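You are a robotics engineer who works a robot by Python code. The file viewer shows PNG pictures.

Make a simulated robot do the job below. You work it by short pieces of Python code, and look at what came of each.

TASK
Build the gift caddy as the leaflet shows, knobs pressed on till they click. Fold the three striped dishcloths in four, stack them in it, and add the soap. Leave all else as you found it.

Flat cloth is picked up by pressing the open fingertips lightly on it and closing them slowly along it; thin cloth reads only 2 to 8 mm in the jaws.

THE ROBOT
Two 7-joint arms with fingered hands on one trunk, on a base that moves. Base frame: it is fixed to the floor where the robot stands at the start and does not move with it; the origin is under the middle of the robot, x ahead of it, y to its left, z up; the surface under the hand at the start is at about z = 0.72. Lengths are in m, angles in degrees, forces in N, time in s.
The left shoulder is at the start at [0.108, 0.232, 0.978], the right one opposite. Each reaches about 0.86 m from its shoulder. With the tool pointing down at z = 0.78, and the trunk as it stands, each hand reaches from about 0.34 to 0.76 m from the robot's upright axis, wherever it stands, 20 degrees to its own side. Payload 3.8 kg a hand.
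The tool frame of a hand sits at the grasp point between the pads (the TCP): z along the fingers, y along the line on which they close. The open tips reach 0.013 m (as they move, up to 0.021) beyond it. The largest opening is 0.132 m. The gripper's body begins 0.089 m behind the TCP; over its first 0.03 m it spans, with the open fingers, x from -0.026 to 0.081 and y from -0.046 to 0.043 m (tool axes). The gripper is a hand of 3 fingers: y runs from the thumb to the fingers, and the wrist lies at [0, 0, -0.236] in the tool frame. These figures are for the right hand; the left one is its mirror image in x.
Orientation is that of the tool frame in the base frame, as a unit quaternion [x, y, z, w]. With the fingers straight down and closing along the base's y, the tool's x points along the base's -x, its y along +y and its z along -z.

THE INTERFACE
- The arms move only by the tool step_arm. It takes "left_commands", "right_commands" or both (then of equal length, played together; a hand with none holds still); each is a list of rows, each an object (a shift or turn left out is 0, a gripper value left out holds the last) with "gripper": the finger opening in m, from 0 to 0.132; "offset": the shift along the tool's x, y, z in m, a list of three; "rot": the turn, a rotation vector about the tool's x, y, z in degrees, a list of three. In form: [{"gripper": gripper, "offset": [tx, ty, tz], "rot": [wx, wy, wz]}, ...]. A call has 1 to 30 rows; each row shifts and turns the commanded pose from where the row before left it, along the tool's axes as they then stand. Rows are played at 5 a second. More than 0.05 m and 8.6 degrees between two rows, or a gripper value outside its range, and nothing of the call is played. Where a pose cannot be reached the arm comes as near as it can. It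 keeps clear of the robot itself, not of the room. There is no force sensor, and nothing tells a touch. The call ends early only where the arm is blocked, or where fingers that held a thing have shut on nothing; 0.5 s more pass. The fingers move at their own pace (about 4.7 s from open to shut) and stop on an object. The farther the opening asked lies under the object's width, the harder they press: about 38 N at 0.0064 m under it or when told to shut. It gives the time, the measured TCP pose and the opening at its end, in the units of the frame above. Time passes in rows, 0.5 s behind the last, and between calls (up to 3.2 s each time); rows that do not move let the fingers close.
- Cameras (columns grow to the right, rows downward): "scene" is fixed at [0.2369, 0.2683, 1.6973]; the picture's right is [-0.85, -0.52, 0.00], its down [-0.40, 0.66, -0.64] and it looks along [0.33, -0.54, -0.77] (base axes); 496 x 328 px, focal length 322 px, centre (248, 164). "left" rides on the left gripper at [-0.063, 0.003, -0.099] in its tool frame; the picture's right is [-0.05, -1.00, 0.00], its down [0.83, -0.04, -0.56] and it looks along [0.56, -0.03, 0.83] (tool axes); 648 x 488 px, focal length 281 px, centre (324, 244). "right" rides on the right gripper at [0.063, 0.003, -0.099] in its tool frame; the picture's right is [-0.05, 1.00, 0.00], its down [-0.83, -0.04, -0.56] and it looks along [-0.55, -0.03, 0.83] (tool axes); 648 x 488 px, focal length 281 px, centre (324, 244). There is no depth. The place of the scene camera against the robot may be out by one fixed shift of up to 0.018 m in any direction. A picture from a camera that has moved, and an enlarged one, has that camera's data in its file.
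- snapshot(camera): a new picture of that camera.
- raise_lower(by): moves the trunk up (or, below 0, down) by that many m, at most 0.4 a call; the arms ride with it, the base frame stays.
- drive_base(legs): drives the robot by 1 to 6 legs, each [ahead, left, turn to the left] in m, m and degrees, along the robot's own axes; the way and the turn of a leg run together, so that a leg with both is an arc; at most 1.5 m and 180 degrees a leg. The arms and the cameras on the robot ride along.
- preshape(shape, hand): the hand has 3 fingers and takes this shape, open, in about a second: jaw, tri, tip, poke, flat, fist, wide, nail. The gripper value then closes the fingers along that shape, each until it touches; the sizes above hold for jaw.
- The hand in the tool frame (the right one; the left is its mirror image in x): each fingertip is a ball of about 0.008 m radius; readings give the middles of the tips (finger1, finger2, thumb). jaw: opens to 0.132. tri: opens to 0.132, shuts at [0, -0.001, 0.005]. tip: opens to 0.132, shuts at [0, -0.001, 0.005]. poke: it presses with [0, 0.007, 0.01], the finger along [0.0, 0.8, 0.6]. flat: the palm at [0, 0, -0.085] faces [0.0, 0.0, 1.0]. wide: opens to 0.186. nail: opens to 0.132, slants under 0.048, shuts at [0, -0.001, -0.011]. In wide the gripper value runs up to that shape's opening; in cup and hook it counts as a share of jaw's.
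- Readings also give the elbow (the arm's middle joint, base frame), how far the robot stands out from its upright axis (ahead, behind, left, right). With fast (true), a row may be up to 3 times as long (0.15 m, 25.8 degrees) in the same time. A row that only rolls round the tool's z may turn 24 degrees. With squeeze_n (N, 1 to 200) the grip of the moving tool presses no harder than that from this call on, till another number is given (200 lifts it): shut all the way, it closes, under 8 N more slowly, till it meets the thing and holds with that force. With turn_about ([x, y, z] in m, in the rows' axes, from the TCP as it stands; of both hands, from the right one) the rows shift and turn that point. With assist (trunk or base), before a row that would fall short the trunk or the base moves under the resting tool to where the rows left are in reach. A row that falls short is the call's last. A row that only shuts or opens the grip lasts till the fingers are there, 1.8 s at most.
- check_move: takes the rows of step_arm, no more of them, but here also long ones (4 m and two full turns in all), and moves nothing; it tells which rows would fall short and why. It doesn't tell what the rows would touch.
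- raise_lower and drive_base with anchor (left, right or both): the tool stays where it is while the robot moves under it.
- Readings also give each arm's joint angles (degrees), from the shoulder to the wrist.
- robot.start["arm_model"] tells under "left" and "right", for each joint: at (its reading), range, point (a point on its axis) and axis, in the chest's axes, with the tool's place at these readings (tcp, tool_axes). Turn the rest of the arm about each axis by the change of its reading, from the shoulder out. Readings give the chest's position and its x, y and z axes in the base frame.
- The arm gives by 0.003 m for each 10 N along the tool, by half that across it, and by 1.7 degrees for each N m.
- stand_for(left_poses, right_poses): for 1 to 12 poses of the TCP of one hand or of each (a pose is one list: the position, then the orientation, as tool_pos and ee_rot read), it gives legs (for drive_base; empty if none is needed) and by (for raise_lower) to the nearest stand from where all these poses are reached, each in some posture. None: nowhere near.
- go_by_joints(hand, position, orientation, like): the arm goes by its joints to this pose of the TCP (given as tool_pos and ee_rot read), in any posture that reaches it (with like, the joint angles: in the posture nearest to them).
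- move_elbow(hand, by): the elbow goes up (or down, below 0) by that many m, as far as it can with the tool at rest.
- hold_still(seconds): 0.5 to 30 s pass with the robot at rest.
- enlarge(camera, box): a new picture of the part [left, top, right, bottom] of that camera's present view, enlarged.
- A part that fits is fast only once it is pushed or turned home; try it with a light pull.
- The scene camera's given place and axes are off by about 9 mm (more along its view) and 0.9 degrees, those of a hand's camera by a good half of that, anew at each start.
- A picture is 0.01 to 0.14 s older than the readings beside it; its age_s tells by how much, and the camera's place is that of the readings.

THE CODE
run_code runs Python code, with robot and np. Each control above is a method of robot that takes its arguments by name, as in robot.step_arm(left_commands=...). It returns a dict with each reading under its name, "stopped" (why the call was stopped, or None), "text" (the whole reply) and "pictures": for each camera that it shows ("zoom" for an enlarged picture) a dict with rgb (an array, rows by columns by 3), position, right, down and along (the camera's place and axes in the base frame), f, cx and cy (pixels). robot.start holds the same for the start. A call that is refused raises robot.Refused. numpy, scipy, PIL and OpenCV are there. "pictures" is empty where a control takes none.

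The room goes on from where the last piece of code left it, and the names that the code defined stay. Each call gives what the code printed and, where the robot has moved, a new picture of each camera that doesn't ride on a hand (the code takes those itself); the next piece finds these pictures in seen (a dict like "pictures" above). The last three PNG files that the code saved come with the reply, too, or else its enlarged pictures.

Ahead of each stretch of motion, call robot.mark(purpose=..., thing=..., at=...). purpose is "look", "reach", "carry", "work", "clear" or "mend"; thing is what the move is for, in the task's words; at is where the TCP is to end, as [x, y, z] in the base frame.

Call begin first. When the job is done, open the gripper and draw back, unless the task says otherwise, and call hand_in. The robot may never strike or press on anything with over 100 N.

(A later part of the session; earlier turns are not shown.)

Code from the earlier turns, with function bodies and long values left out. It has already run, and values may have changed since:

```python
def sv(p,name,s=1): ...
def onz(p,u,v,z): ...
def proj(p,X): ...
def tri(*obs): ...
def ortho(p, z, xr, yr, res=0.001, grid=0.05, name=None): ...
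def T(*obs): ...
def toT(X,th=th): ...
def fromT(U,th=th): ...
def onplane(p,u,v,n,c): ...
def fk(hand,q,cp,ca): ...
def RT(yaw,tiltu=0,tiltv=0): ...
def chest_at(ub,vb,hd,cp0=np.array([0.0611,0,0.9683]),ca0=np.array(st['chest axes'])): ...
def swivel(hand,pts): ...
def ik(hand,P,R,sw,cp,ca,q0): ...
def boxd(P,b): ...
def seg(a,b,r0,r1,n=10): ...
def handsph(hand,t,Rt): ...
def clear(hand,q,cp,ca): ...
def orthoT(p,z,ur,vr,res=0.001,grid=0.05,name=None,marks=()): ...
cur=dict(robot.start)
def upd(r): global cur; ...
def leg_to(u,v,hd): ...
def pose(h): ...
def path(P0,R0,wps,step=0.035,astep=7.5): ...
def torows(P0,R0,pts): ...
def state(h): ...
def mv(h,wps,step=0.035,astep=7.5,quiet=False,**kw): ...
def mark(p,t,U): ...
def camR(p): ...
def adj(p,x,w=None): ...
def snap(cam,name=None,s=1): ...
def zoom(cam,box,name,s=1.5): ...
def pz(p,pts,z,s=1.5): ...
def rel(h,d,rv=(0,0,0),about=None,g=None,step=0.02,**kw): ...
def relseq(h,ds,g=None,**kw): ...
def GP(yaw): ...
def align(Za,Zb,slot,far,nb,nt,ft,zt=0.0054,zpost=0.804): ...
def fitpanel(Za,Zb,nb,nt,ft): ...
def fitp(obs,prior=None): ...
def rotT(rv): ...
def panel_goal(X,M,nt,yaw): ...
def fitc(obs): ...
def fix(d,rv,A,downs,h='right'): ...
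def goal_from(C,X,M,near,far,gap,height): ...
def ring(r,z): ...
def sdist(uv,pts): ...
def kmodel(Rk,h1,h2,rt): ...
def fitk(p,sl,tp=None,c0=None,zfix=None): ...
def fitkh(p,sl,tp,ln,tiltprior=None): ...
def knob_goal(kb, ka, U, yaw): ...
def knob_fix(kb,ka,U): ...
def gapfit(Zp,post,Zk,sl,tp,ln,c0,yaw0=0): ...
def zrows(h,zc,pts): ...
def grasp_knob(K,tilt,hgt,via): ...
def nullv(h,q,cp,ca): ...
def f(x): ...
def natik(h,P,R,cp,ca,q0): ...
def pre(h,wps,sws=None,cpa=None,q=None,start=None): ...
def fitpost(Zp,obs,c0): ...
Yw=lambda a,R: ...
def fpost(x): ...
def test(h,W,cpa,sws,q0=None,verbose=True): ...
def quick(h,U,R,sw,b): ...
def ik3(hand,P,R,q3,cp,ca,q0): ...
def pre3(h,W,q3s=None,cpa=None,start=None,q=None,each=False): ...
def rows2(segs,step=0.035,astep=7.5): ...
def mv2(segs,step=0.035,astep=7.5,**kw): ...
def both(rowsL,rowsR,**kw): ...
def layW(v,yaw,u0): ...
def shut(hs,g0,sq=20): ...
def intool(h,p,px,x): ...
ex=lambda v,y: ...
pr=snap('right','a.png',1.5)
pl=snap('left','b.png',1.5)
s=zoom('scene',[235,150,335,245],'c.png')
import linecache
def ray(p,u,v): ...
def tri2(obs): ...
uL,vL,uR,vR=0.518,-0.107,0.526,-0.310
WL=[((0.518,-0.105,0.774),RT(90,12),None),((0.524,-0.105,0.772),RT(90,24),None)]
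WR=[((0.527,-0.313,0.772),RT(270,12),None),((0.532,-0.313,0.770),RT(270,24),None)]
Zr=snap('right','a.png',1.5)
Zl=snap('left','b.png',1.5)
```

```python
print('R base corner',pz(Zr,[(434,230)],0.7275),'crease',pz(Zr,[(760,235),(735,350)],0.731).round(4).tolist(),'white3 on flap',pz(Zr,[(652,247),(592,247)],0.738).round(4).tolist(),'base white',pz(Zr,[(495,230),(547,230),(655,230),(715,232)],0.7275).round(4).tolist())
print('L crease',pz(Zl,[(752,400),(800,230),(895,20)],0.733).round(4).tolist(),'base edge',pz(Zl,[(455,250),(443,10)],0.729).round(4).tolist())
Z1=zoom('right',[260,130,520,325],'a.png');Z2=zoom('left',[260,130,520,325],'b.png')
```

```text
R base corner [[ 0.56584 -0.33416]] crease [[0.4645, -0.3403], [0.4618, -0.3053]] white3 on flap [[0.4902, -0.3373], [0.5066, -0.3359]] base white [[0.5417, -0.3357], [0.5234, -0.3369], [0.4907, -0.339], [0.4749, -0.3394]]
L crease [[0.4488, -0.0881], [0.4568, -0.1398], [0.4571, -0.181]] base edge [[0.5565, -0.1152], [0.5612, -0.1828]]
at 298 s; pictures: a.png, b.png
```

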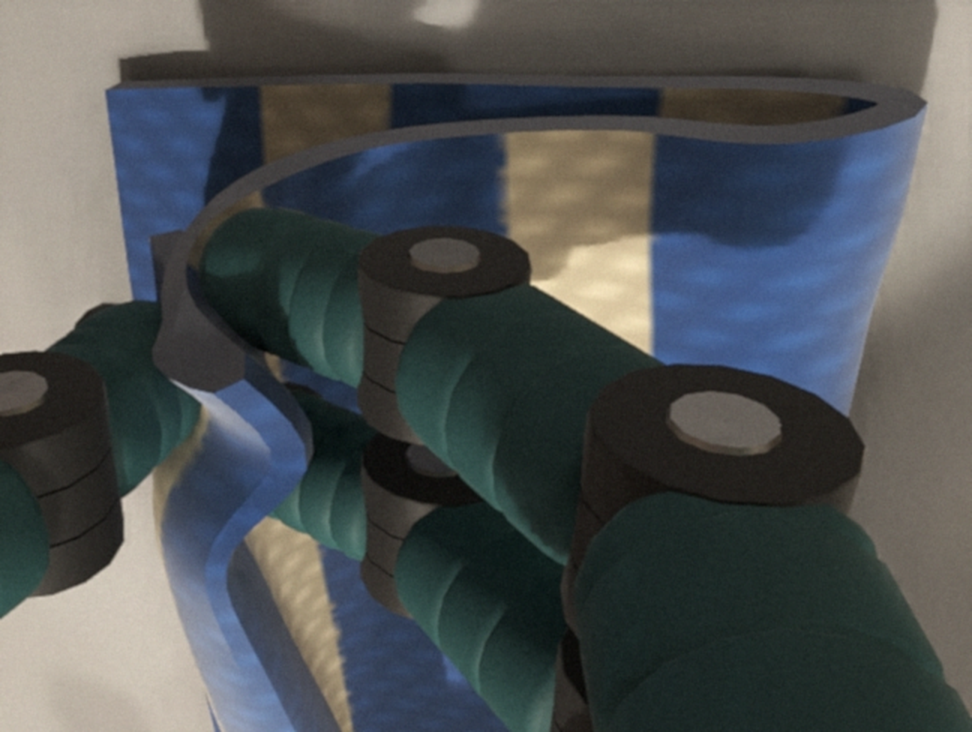

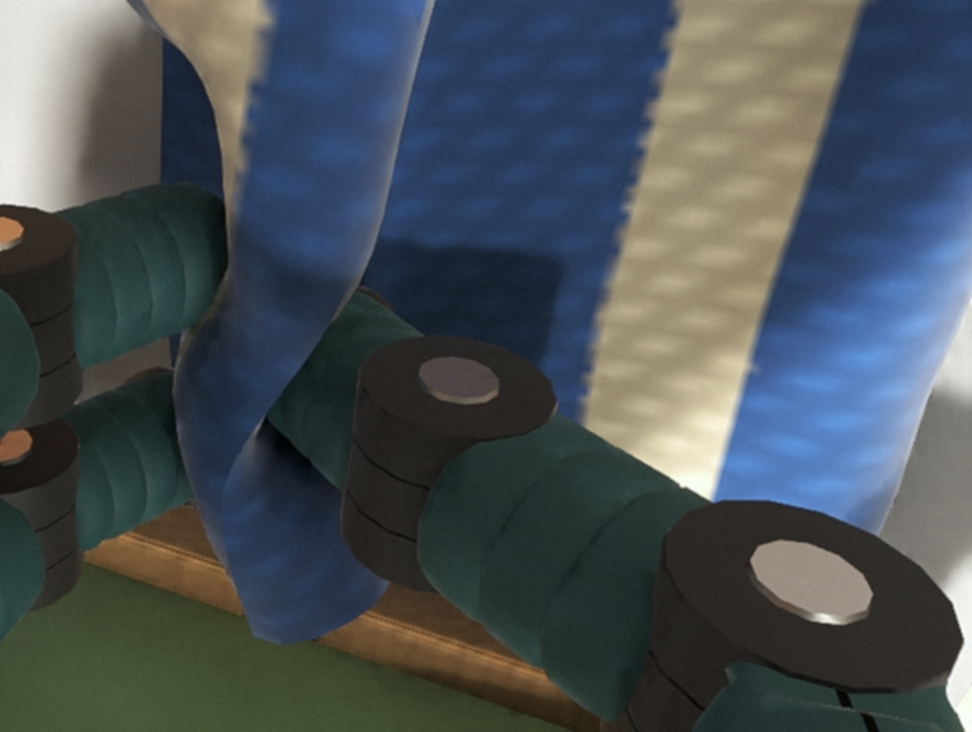

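```python
pts=[(0.50,0.793,14),(0.466,0.812,5),(0.430,0.788,2),(0.482,0.768,4)]
WL=[((u-0.010,-0.106,z+0.002),RT(90,t),None) for u,z,t in pts];WR=[((u,-0.311,z),RT(270,t),None) for u,z,t in pts]
pre3('left',WL,q3s=(-85,-68));pre3('right',WR,q3s=(-100,-82))
mv2([(a,b,0.018) for a,b in zip(WL,WR)])
Zr=snap('right','a.png',1.5)
print('crease',[(round(u,3)) for u in pz(Zr,[(486,250)],0.731)[0]])
Zl=snap('left','b.png',1.5)
```

```text
left q3 -85 ikerr 0 [(('upper', 'shelfL'), (0.042, [0.47, -0.11, 0.77])), (('fore', 'shelfL'), (0.048, [0.47, -0.11, 0.77])), (('upper', 'tray'), (0.061, [0.47, -0.11, 0.77]))] end q [138  22 -85  94 -81  82 -69]
left q3 -68 ikerr 0 [(('upper', 'shelfL'), (0.045, [0.46, -0.11, 0.81])), (('fore', 'shelfL'), (0.051, [0.46, -0.11, 0.81])), (('upper', 'tray'), (0.067, [0.46, -0.11, 0.81]))] end q [124  19 -68  94 -95  99 -68]
right q3 -100 ikerr 0 [(('upper', 'frame'), (0.031, [0.48, -0.31, 0.77])), (('fore', 'frame'), (0.037, [0.48, -0.31, 0.77])), (('upper', 'wallR'), (0.041, [0.43, -0.31, 0.79]))] end q [ 134  103 -100  123   98  -76 -143]
right q3 -82 ikerr 0 [(('upper', 'frame'), (0.028, [0.48, -0.31, 0.77])), (('fore', 'frame'), (0.034, [0.48, -0.31, 0.77])), (('upper', 'wallR'), (0.041, [0.5, -0.31, 0.79]))] end q [ 117  103  -82  123   98  -78 -143]
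t=300.9 left T [ 0.4728 -0.1056  0.7694] x [-0.     1.    -0.001] z [ 0.064 -0.001 -0.998] w 0.0 
   q [132.5, 21.8, -78.6, 94.3, -86.1, 88.5, -68.5] sw 83 elb [0.5384 0.1827 1.0159] chest z 0.9677 [(0.039, 'upper', 'shelfL'), (0.045, 'fore', 'shelfL')]
t=300.9 right T [ 0.4819 -0.3115  0.7676] x [ 0.003 -1.     0.005] z [ 0.066 -0.005 -0.998] w 0.0 
   q [132.4, 102.5, -98.9, 123.4, 97.9, -76.3, -143.2] sw 76 elb [ 0.2133 -0.4619  1.0538] chest z 0.9677 [(0.03, 'upper', 'frame'), (0.036, 'fore', 'frame')]
crease [np.float64(0.48), np.float64(-0.33)]
at 301 s; pictures: scene, a.png, b.png
```

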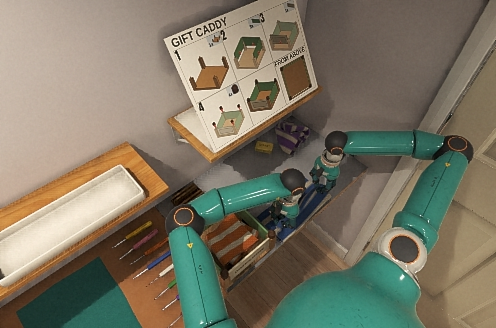

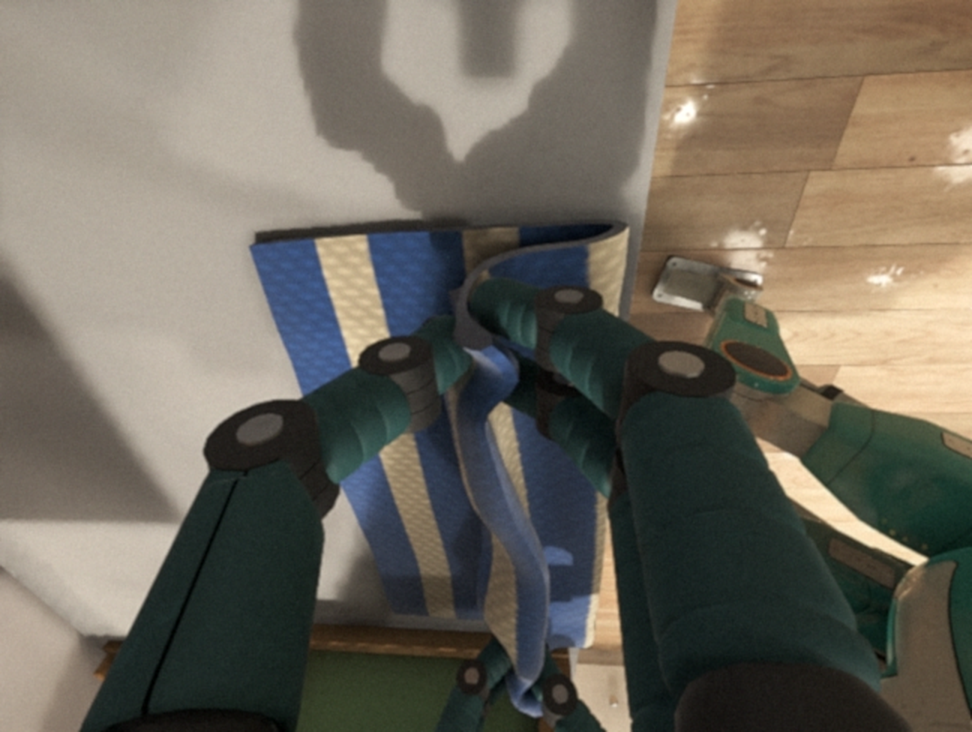

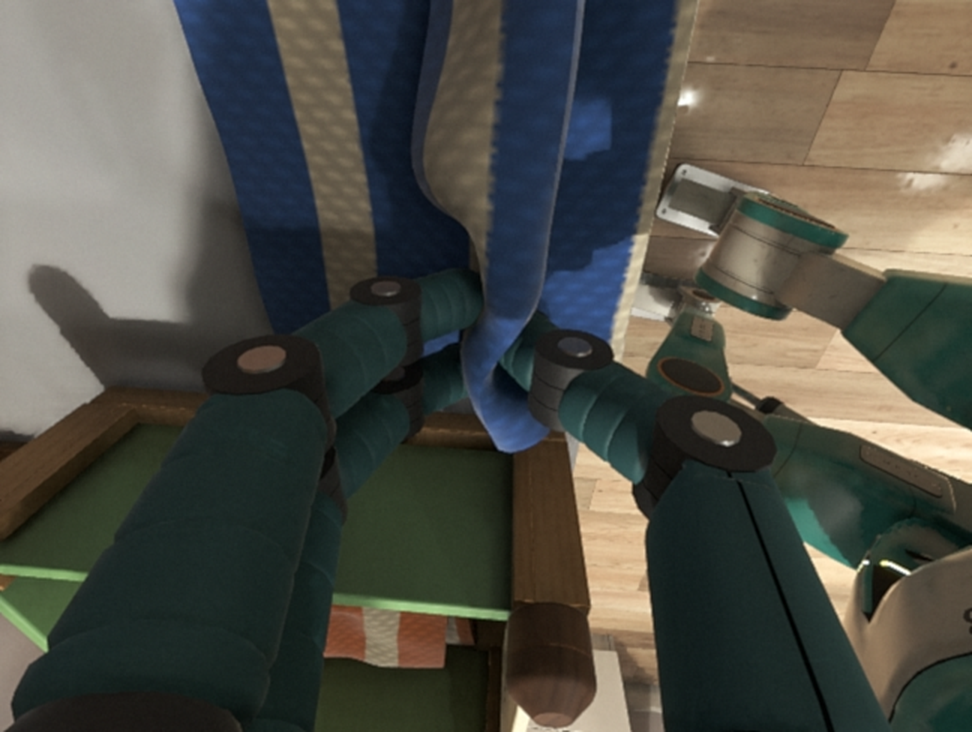

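```python
mark('clear','blue striped dishcloth',(0.52,-0.311,0.775))
WL=[((0.492,-0.106,0.770),RT(90,4),0.044),((0.512,-0.106,0.773),RT(90,4),0.044)]
WR=[((0.501,-0.311,0.768),RT(270,4),0.044),((0.521,-0.311,0.771),RT(270,4),0.044)]
mv2([(WL[0],WR[0],0.003),(WL[1],WR[1],0.008)],squeeze_n=20)
Zr=snap('right','a.png',1.5);Zl=snap('left','b.png',1.5)
```

```text
t=303.4 left T [ 0.5112 -0.1066  0.7732] x [-0.     1.    -0.002] z [ 0.069 -0.002 -0.998] w 0.044 
   q [132.1, 23.0, -78.7, 88.8, -86.4, 89.0, -75.3] sw 83 elb [0.5405 0.1894 1.0151] chest z 0.9677 [(0.036, 'upper', 'shelfL'), (0.042, 'fore', 'shelfL')]
t=303.4 right T [ 0.5211 -0.3105  0.7711] x [ 0. -1.  0.] z [ 0.067 -0.    -0.998] w 0.0448 
   q [131.4, 96.4, -97.4, 115.5, 99.3, -76.4, -144.9] sw 75 elb [ 0.2462 -0.4534  1.055 ] chest z 0.9677 [(0.034, 'upper', 'frame'), (0.04, 'fore', 'frame')]
at 303 s; pictures: scene, a.png, b.png
```

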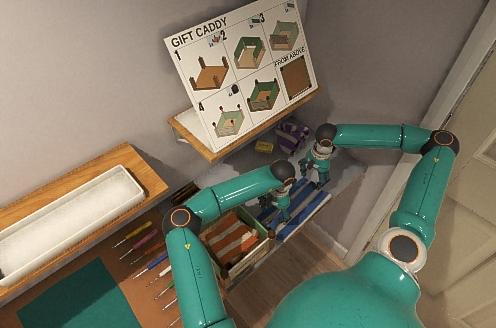

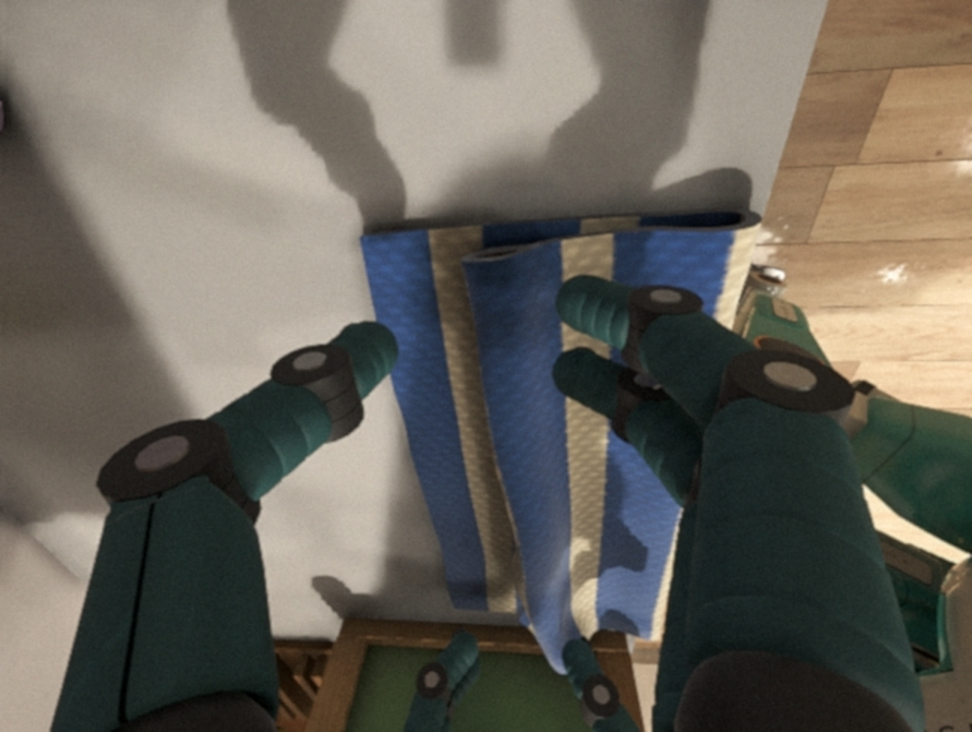

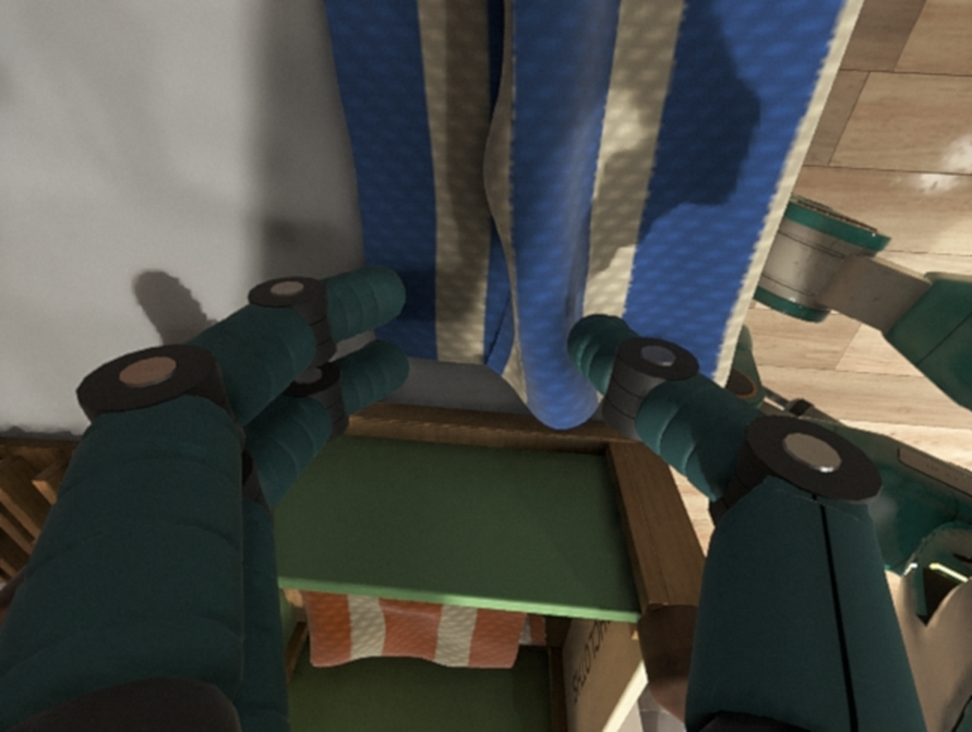

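```python
WL=[((0.50,-0.10,0.862),RT(90,5),0.036),((0.475,0.08,0.88),RT(102,3),0.036),((0.475,0.27,0.88),RT(120,0),0.036)]
WR=[((0.518,-0.30,0.785),RT(270,4),0.036),((0.512,-0.24,0.79),RT(270,4),0.036),((0.508,-0.195,0.79),RT(270,4),0.036)]
pre3('left',WL,q3s=(-82,-62));pre3('right',WR)
mark('mend','blue striped dishcloth',(0.508,-0.195,0.752))
mv2(list(zip(WL,WR)),step=0.04)
pr=snap('right','a.png',1.5);s=zoom('scene',[250,165,340,250],'c.png')
```

```text
left q3 -82 ikerr 0 [(('upper', 'shelfL'), (0.04, [0.51, -0.1, 0.8])), (('fore', 'shelfL'), (0.046, [0.51, -0.1, 0.8])), (('upper', 'tray'), (0.058, [0.51, -0.1, 0.8]))] end q [146  99 -82 139 -60  93 -68]
left q3 -62 ikerr 0 [(('upper', 'shelfL'), (0.016, [0.48, 0.01, 0.87])), (('fore', 'shelfL'), (0.022, [0.48, 0.01, 0.87])), (('upper', 'tray'), (0.034, [0.48, 0.01, 0.87]))] end q [128  97 -62 139 -59  97 -66]
right q3 -107 ikerr 0 [(('upper', 'frame'), (0.038, [0.52, -0.3, 0.78])), (('fore', 'frame'), (0.044, [0.52, -0.3, 0.78])), (('upper', 'wallR'), (0.058, [0.52, -0.3, 0.78]))] end q [ 147   84 -107  125  102  -73 -124]
right q3 -89 ikerr 0 [(('upper', 'frame'), (0.033, [0.52, -0.3, 0.78])), (('fore', 'frame'), (0.039, [0.52, -0.3, 0.78])), (('upper', 'wallR'), (0.053, [0.52, -0.3, 0.78]))] end q [ 132   85  -89  125  100  -80 -122]
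t=306.5 left T [0.4741 0.2704 0.8794] x [-0.5    0.866  0.001] z [ 0.001  0.002 -1.   ] w 0.0356 
   q [126.7, 97.3, -60.2, 138.8, -59.5, 96.9, -65.3] sw 89 elb [0.4214 0.5596 1.065 ] chest z 0.9682 [(0.104, 'cam', 'shelfL'), (0.11, 'palm', 'shelfL')]
t=306.5 right T [ 0.5078 -0.1952  0.7915] x [-0.003 -1.     0.002] z [ 0.073 -0.003 -0.997] w 0.0364 
   q [137.6, 84.8, -96.0, 125.2, 100.6, -77.4, -122.7] sw 75 elb [ 0.3042 -0.4239  1.074 ] chest z 0.9682 [(0.063, 'upper', 'frame'), (0.069, 'fore', 'frame')]
at 306 s; pictures: scene, a.png, c.png
```

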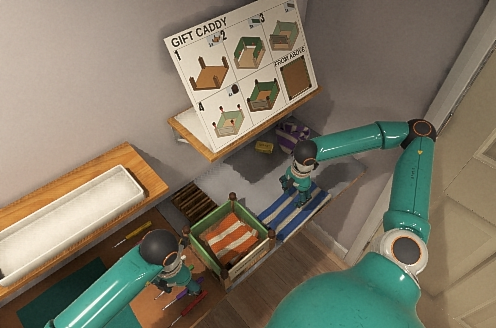

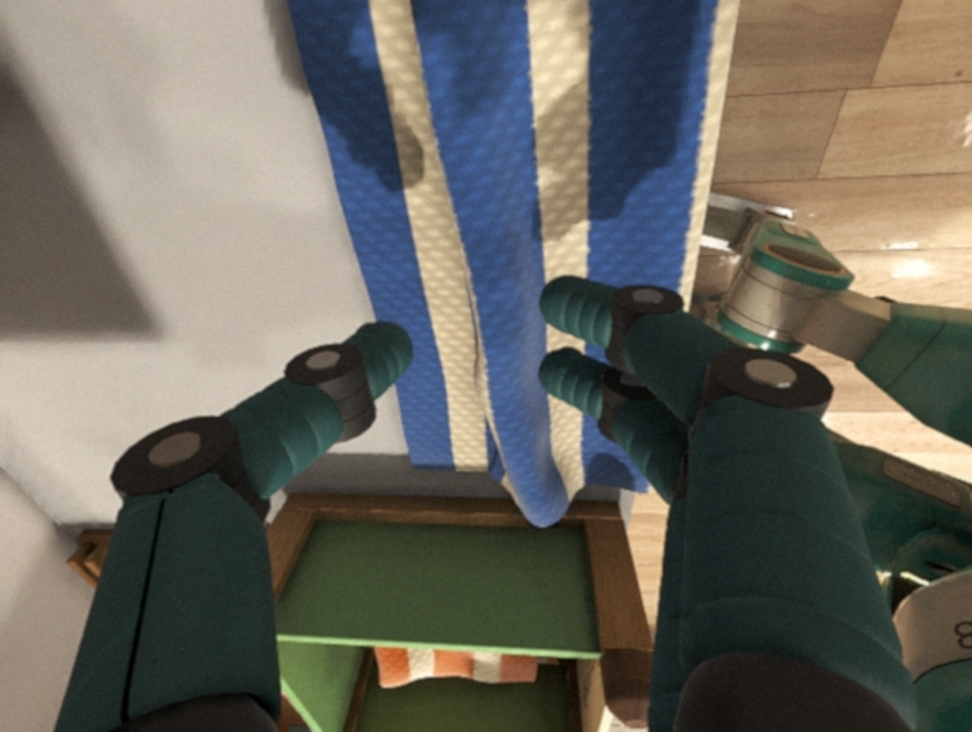

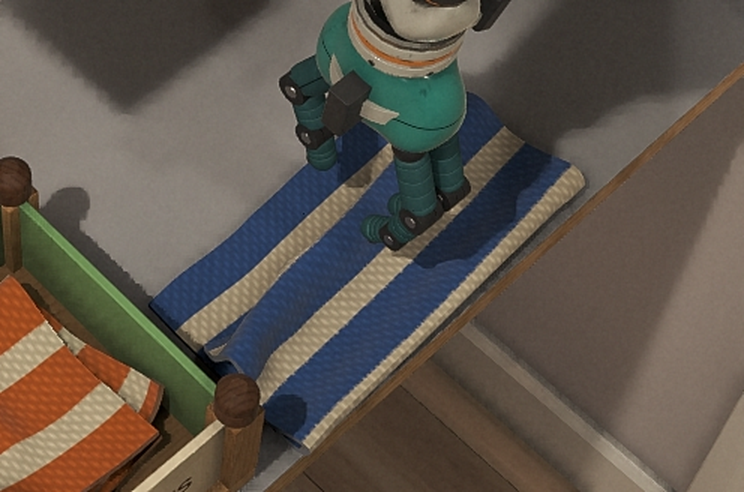

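```python
print(tri2([(pr,(543,526)),(s,(230,360))]),tri2([(pr,(500,483)),(s,(203,350))]))
print('white2 far boundary',pz(pr,[(543,250),(548,370),(552,440)],0.733).round(4).tolist(),'silhouette',pz(pr,[(462,250),(478,350),(490,430)],0.737).round(4).tolist())
Z=zoom('right',[270,200,430,370],'a.png')
```

```text
(array([ 0.4847, -0.071 ,  0.7589]), [0.0005, 0.0005]) (array([ 0.508 , -0.0744,  0.7344]), [0.0011, 0.0011])
white2 far boundary [[0.4858, -0.2057], [0.4824, -0.1498], [0.4791, -0.1063]] silhouette [[0.5166, -0.208], [0.5134, -0.1633], [0.5104, -0.1166]]
at 306 s; pictures: a.png
```

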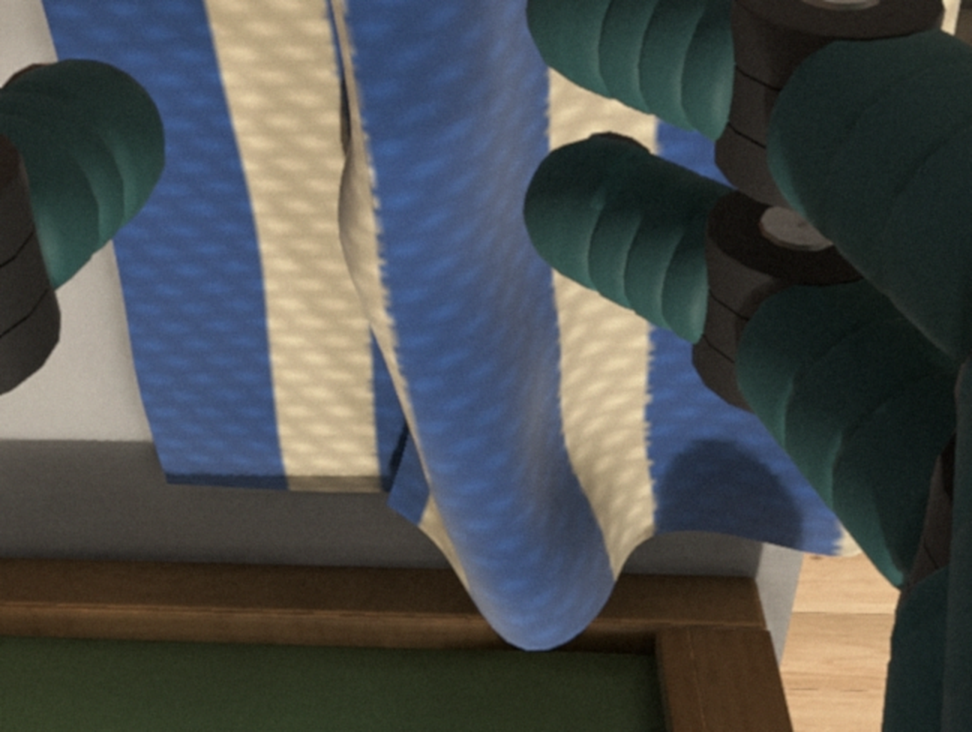

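```python
R=RT(270,0)
mv('right',[((0.501,-0.158,0.775),R,0.036,0.025),((0.500,-0.155,0.751),R,0.034,0.012)],quiet=True)
r=upd(robot.step_arm(right_commands=[{'gripper':0.02},{'gripper':0.0},{'gripper':0.0}],squeeze_n=12));print(cur['right_width'],cur['right_fingertips'])
mv('right',[((0.499,-0.155,0.77),RT(270,8),None,0.01),((0.495,-0.155,0.788),RT(270,22),None,0.01)]);print(cur['right_fingertips'])
pr=snap('right','a.png',1.5);s=zoom('scene',[250,165,340,250],'c.png')
```

```text
0.0126 [[0.0114, 0.0124, 0.004], [-0.0115, 0.0119, 0.0042], [-0.0001, -0.0077, 0.0008]]
t=311.2 right T [ 0.4957 -0.1543  0.7879] x [-0.001 -1.    -0.003] z [ 0.373  0.002 -0.928] w 0.0078 
   q [137.6, 85.6, -95.5, 143.7, 78.4, -71.3, -99.3] sw 74 elb [ 0.3009 -0.4259  1.073 ] chest z 0.9675 [(0.061, 'upper', 'frame'), (0.067, 'fore', 'frame')]
[[0.0125, 0.0112, 0.0051], [-0.0117, 0.0117, 0.0048], [-0.0001, -0.0075, 0.002]]
at 312 s; pictures: scene, a.png, c.png
```

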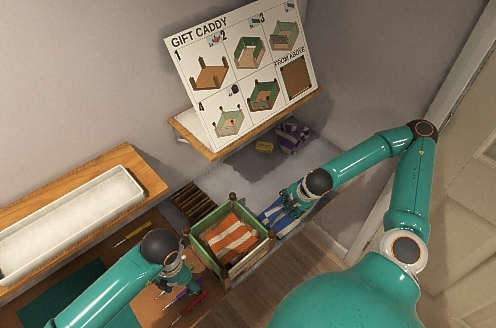

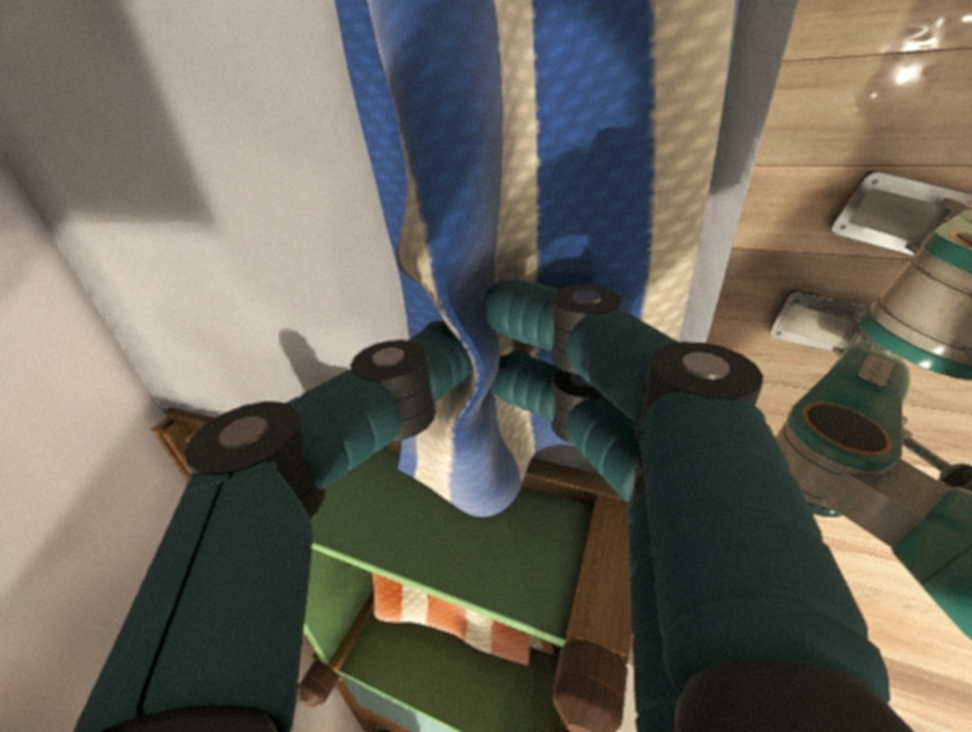

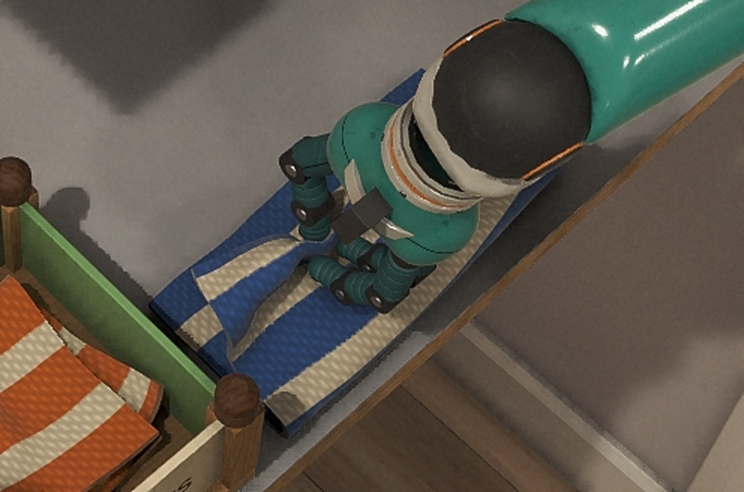

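```python
mv('right',[((0.512,-0.155,0.775),RT(270,19),None,0.012),((0.527,-0.155,0.757),RT(270,16),None,0.012),((0.523,-0.155,0.750),RT(270,14),None,0.006)],quiet=True)
r=upd(robot.step_arm(right_commands=[{'gripper':0.024}],squeeze_n=20))
mv('right',[((0.524,-0.157,0.762),RT(270,12),0.03,0.008),((0.522,-0.20,0.785),RT(270,6),0.036,0.025),((0.515,-0.27,0.785),RT(270,3),0.036,0.03)])
pr=snap('right','a.png',1.5);s=zoom('scene',[250,165,340,250],'c.png')
```

```text
t=316.0 right T [ 0.5155 -0.2702  0.7856] x [ 0.002 -1.     0.002] z [ 0.049 -0.002 -0.999] w 0.0356 
   q [136.8, 92.8, -99.4, 118.7, 101.4, -78.2, -138.1] sw 75 elb [ 0.2645 -0.4448  1.0651] chest z 0.9673 [(0.043, 'upper', 'frame'), (0.049, 'fore', 'frame')]
at 316 s; pictures: scene, a.png, c.png
```

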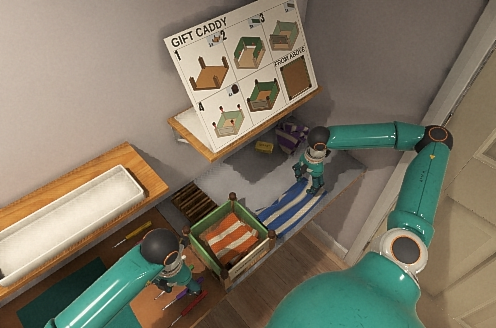

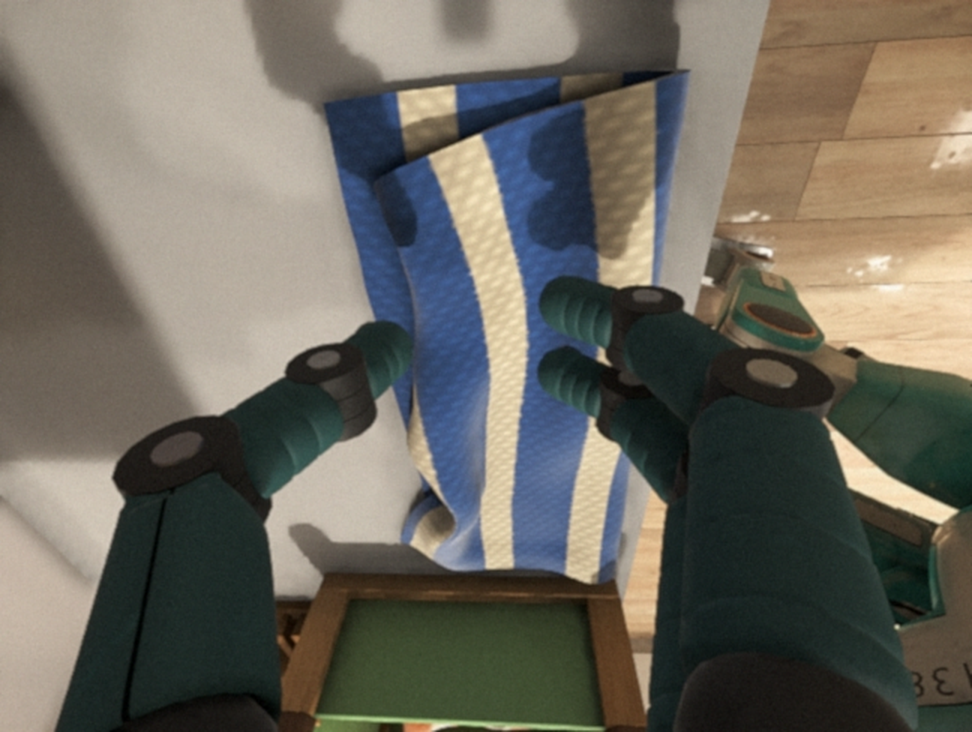

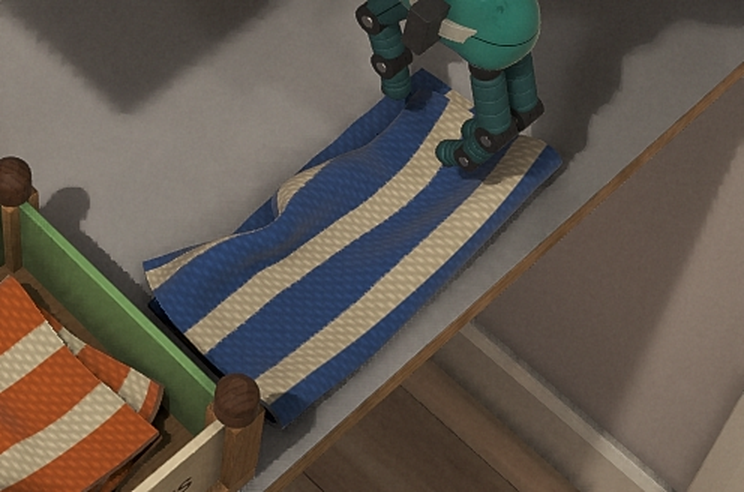

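```python
Z=zoom('right',[235,200,395,400],'a.png');s=zoom('scene',[266,183,311,228],'c.png')
orthoT(pr,0.731,(0.41,0.62),(-0.37,-0.05),res=0.0004,name='b.png');
```

```text
at 316 s; pictures: a.png, c.png, b.png
```

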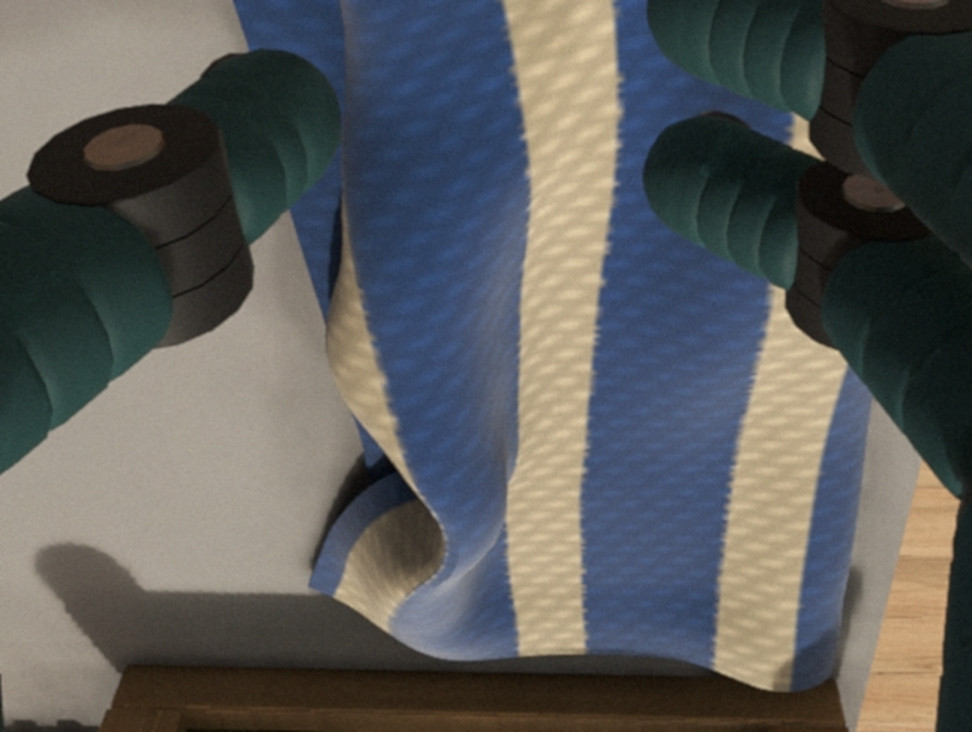

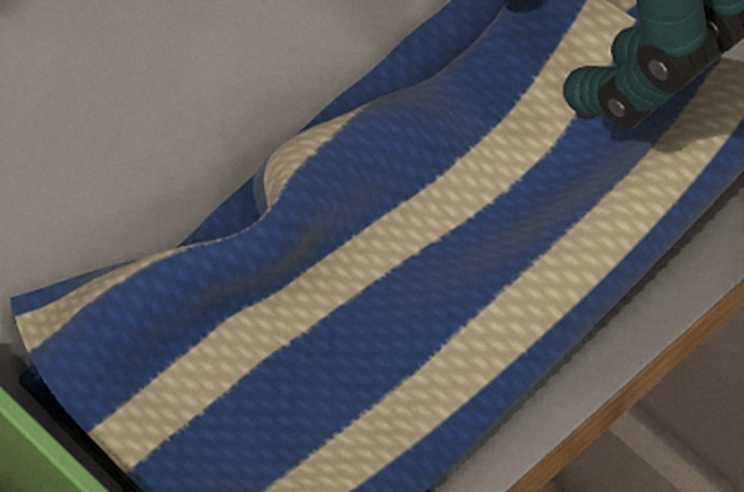

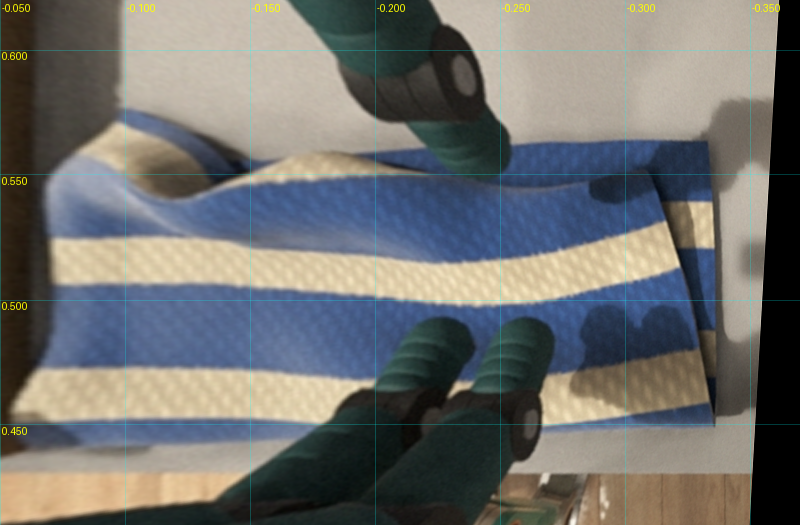

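```python
print('wedge right tip',tri2([(Z,(345,215)),(s,(365,105))]),'left tip',tri2([(Z,(412,480)),(s,(265,212))]),'corner A',tri2([(Z,(309,585)),(s,(11,298))]))
for zz in (0.735,0.745,0.755):
    a=pz(Z,[(350,260),(368,330),(385,400),(400,450)],zz);b=pz(s,[(340,127),(305,160),(280,190)],zz);print(zz,a.round(3).tolist(),b.round(3).tolist())
```

```text
wedge right tip (array([ 0.5494, -0.2246,  0.7396]), [0.0013, 0.0013]) left tip (array([ 0.5402, -0.1649,  0.7494]), [0.0009, 0.0009]) corner A (array([ 0.58  , -0.0928,  0.7252]), [0.0004, 0.0004])
0.735 [[0.55, -0.211], [0.549, -0.193], [0.548, -0.173], [0.546, -0.157]] [[0.552, -0.215], [0.551, -0.197], [0.548, -0.182]]
0.745 [[0.547, -0.219], [0.546, -0.202], [0.545, -0.183], [0.544, -0.169]] [[0.548, -0.209], [0.546, -0.191], [0.544, -0.177]]
0.755 [[0.544, -0.227], [0.543, -0.211], [0.542, -0.194], [0.541, -0.18]] [[0.544, -0.203], [0.542, -0.186], [0.54, -0.171]]
at 316 s; pictures: none, as the robot has not moved
```

```python
R=RT(270,0)
W=[((0.522,-0.204,0.776),RT(270,2),None,0.012),((0.490,-0.204,0.807),RT(270,2),None,0.015),((0.458,-0.204,0.820),RT(270,0),None,0.015)]
pre3('right',W+[((0.428,-0.204,0.80),R,None),((0.50,-0.204,0.76),RT(270,16),None)])
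mv('right',[((0.536,-0.208,0.772),R,0.034,0.03),((0.538,-0.203,0.746),R,0.032,0.012)],quiet=True)
r=upd(robot.step_arm(right_commands=[{'gripper':0.02},{'gripper':0.0},{'gripper':0.0}],squeeze_n=12));print(cur['right_width'],cur['right_fingertips'])
Z=zoom('right',[230,120,440,300],'b.png')
mv('right',W);print(cur['right_fingertips'])
pr=snap('right','a.png',1.5);s=zoom('scene',[250,165,340,250],'c.png')
```

```text
right q3 -109 ikerr 0 [(('upper', 'frame'), (0.047, [0.43, -0.2, 0.8])), (('fore', 'frame'), (0.053, [0.43, -0.2, 0.8])), (('upper', 'wallR'), (0.067, [0.43, -0.2, 0.8]))] end q [ 143   91 -109  137   82  -65 -113]
right q3 -91 ikerr 0 [(('upper', 'frame'), (0.04, [0.45, -0.2, 0.79])), (('fore', 'frame'), (0.046, [0.45, -0.2, 0.79])), (('upper', 'wallR'), (0.06, [0.45, -0.2, 0.79]))] end q [ 128   92  -91  138   82  -70 -114]
0.0109 [[0.0124, 0.0101, 0.0041], [-0.012, 0.0088, 0.0043], [0.0003, -0.0094, 0.002]]
t=321.6 right T [ 0.4582 -0.2037  0.8203] x [-0.004 -1.     0.002] z [-0.007 -0.002 -1.   ] w 0.0076 
   q [142.3, 90.6, -95.1, 130.1, 108.5, -83.7, -123.2] sw 77 elb [ 0.2733 -0.4361  1.0819] chest z 0.9676 [(0.051, 'upper', 'frame'), (0.057, 'fore', 'frame')]
[[0.0124, 0.0101, 0.0041], [-0.012, 0.0088, 0.0043], [0.0003, -0.0094, 0.002]]
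at 322 s; pictures: scene, b.png, a.png, c.png
```

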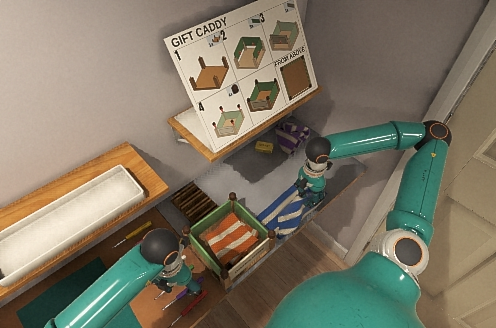

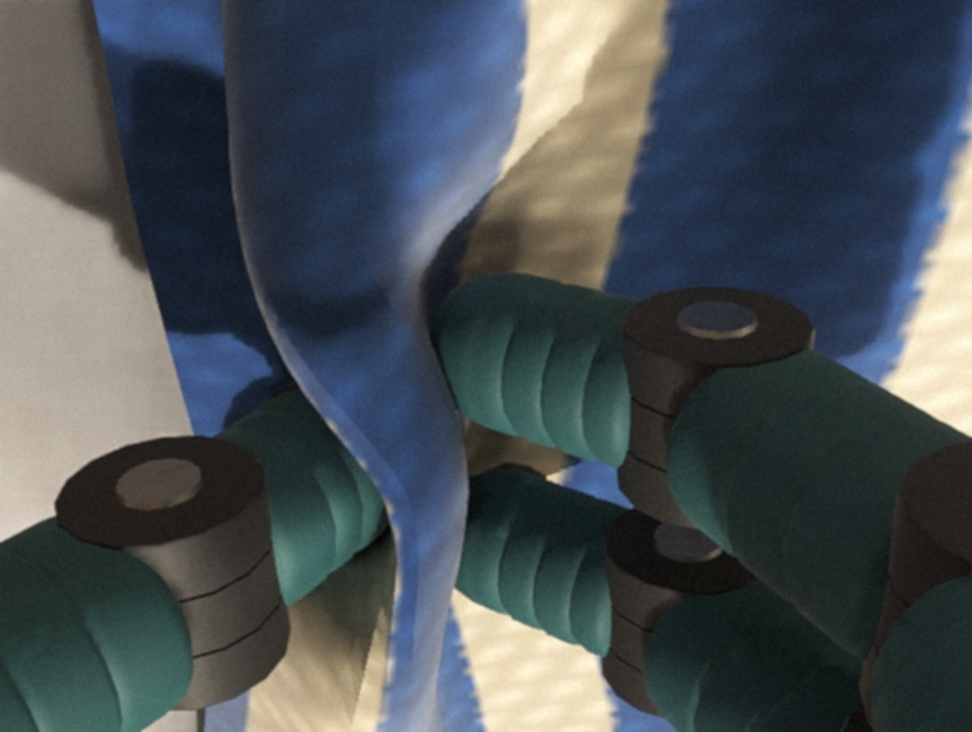

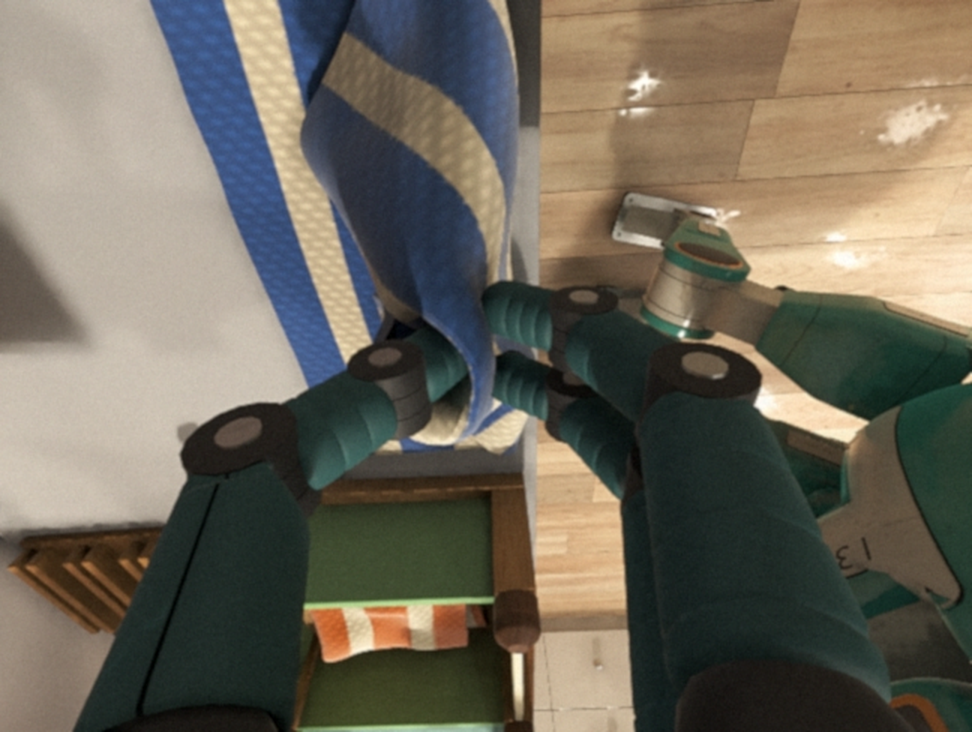

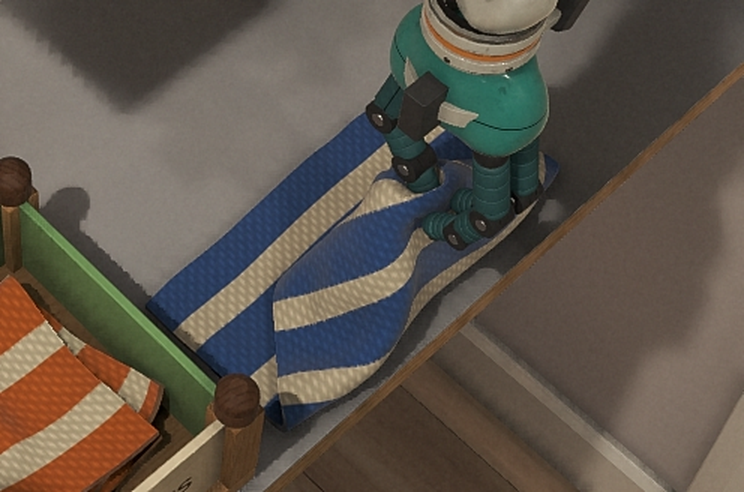

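```python
W=[((0.432,-0.204,0.805),RT(270,-2),None,0.015),((0.430,-0.204,0.775),RT(270,-2),None,0.015)]
pre3('right',W)
mv('right',W)
pr=snap('right','a.png',1.5);s=zoom('scene',[250,165,340,250],'c.png')
```

```text
right q3 -105 ikerr 0 [(('upper', 'frame'), (0.048, [0.43, -0.2, 0.78])), (('fore', 'frame'), (0.054, [0.43, -0.2, 0.78])), (('upper', 'wallR'), (0.068, [0.43, -0.2, 0.78]))] end q [ 144   92 -105  136  103  -77 -121]
right q3 -87 ikerr 0 [(('upper', 'frame'), (0.04, [0.43, -0.2, 0.78])), (('fore', 'frame'), (0.046, [0.43, -0.2, 0.78])), (('upper', 'wallR'), (0.06, [0.43, -0.2, 0.78]))] end q [ 128   92  -87  136  103  -82 -120]
t=323.5 right T [ 0.43   -0.2033  0.775 ] x [ 0.002 -1.     0.001] z [-0.028 -0.001 -1.   ] w 0.0076 
   q [136.5, 92.3, -96.7, 136.8, 102.7, -79.0, -119.8] sw 75 elb [ 0.2672 -0.443   1.067 ] chest z 0.9676 [(0.044, 'upper', 'frame'), (0.05, 'fore', 'frame')]
at 323 s; pictures: scene, a.png, c.png
```

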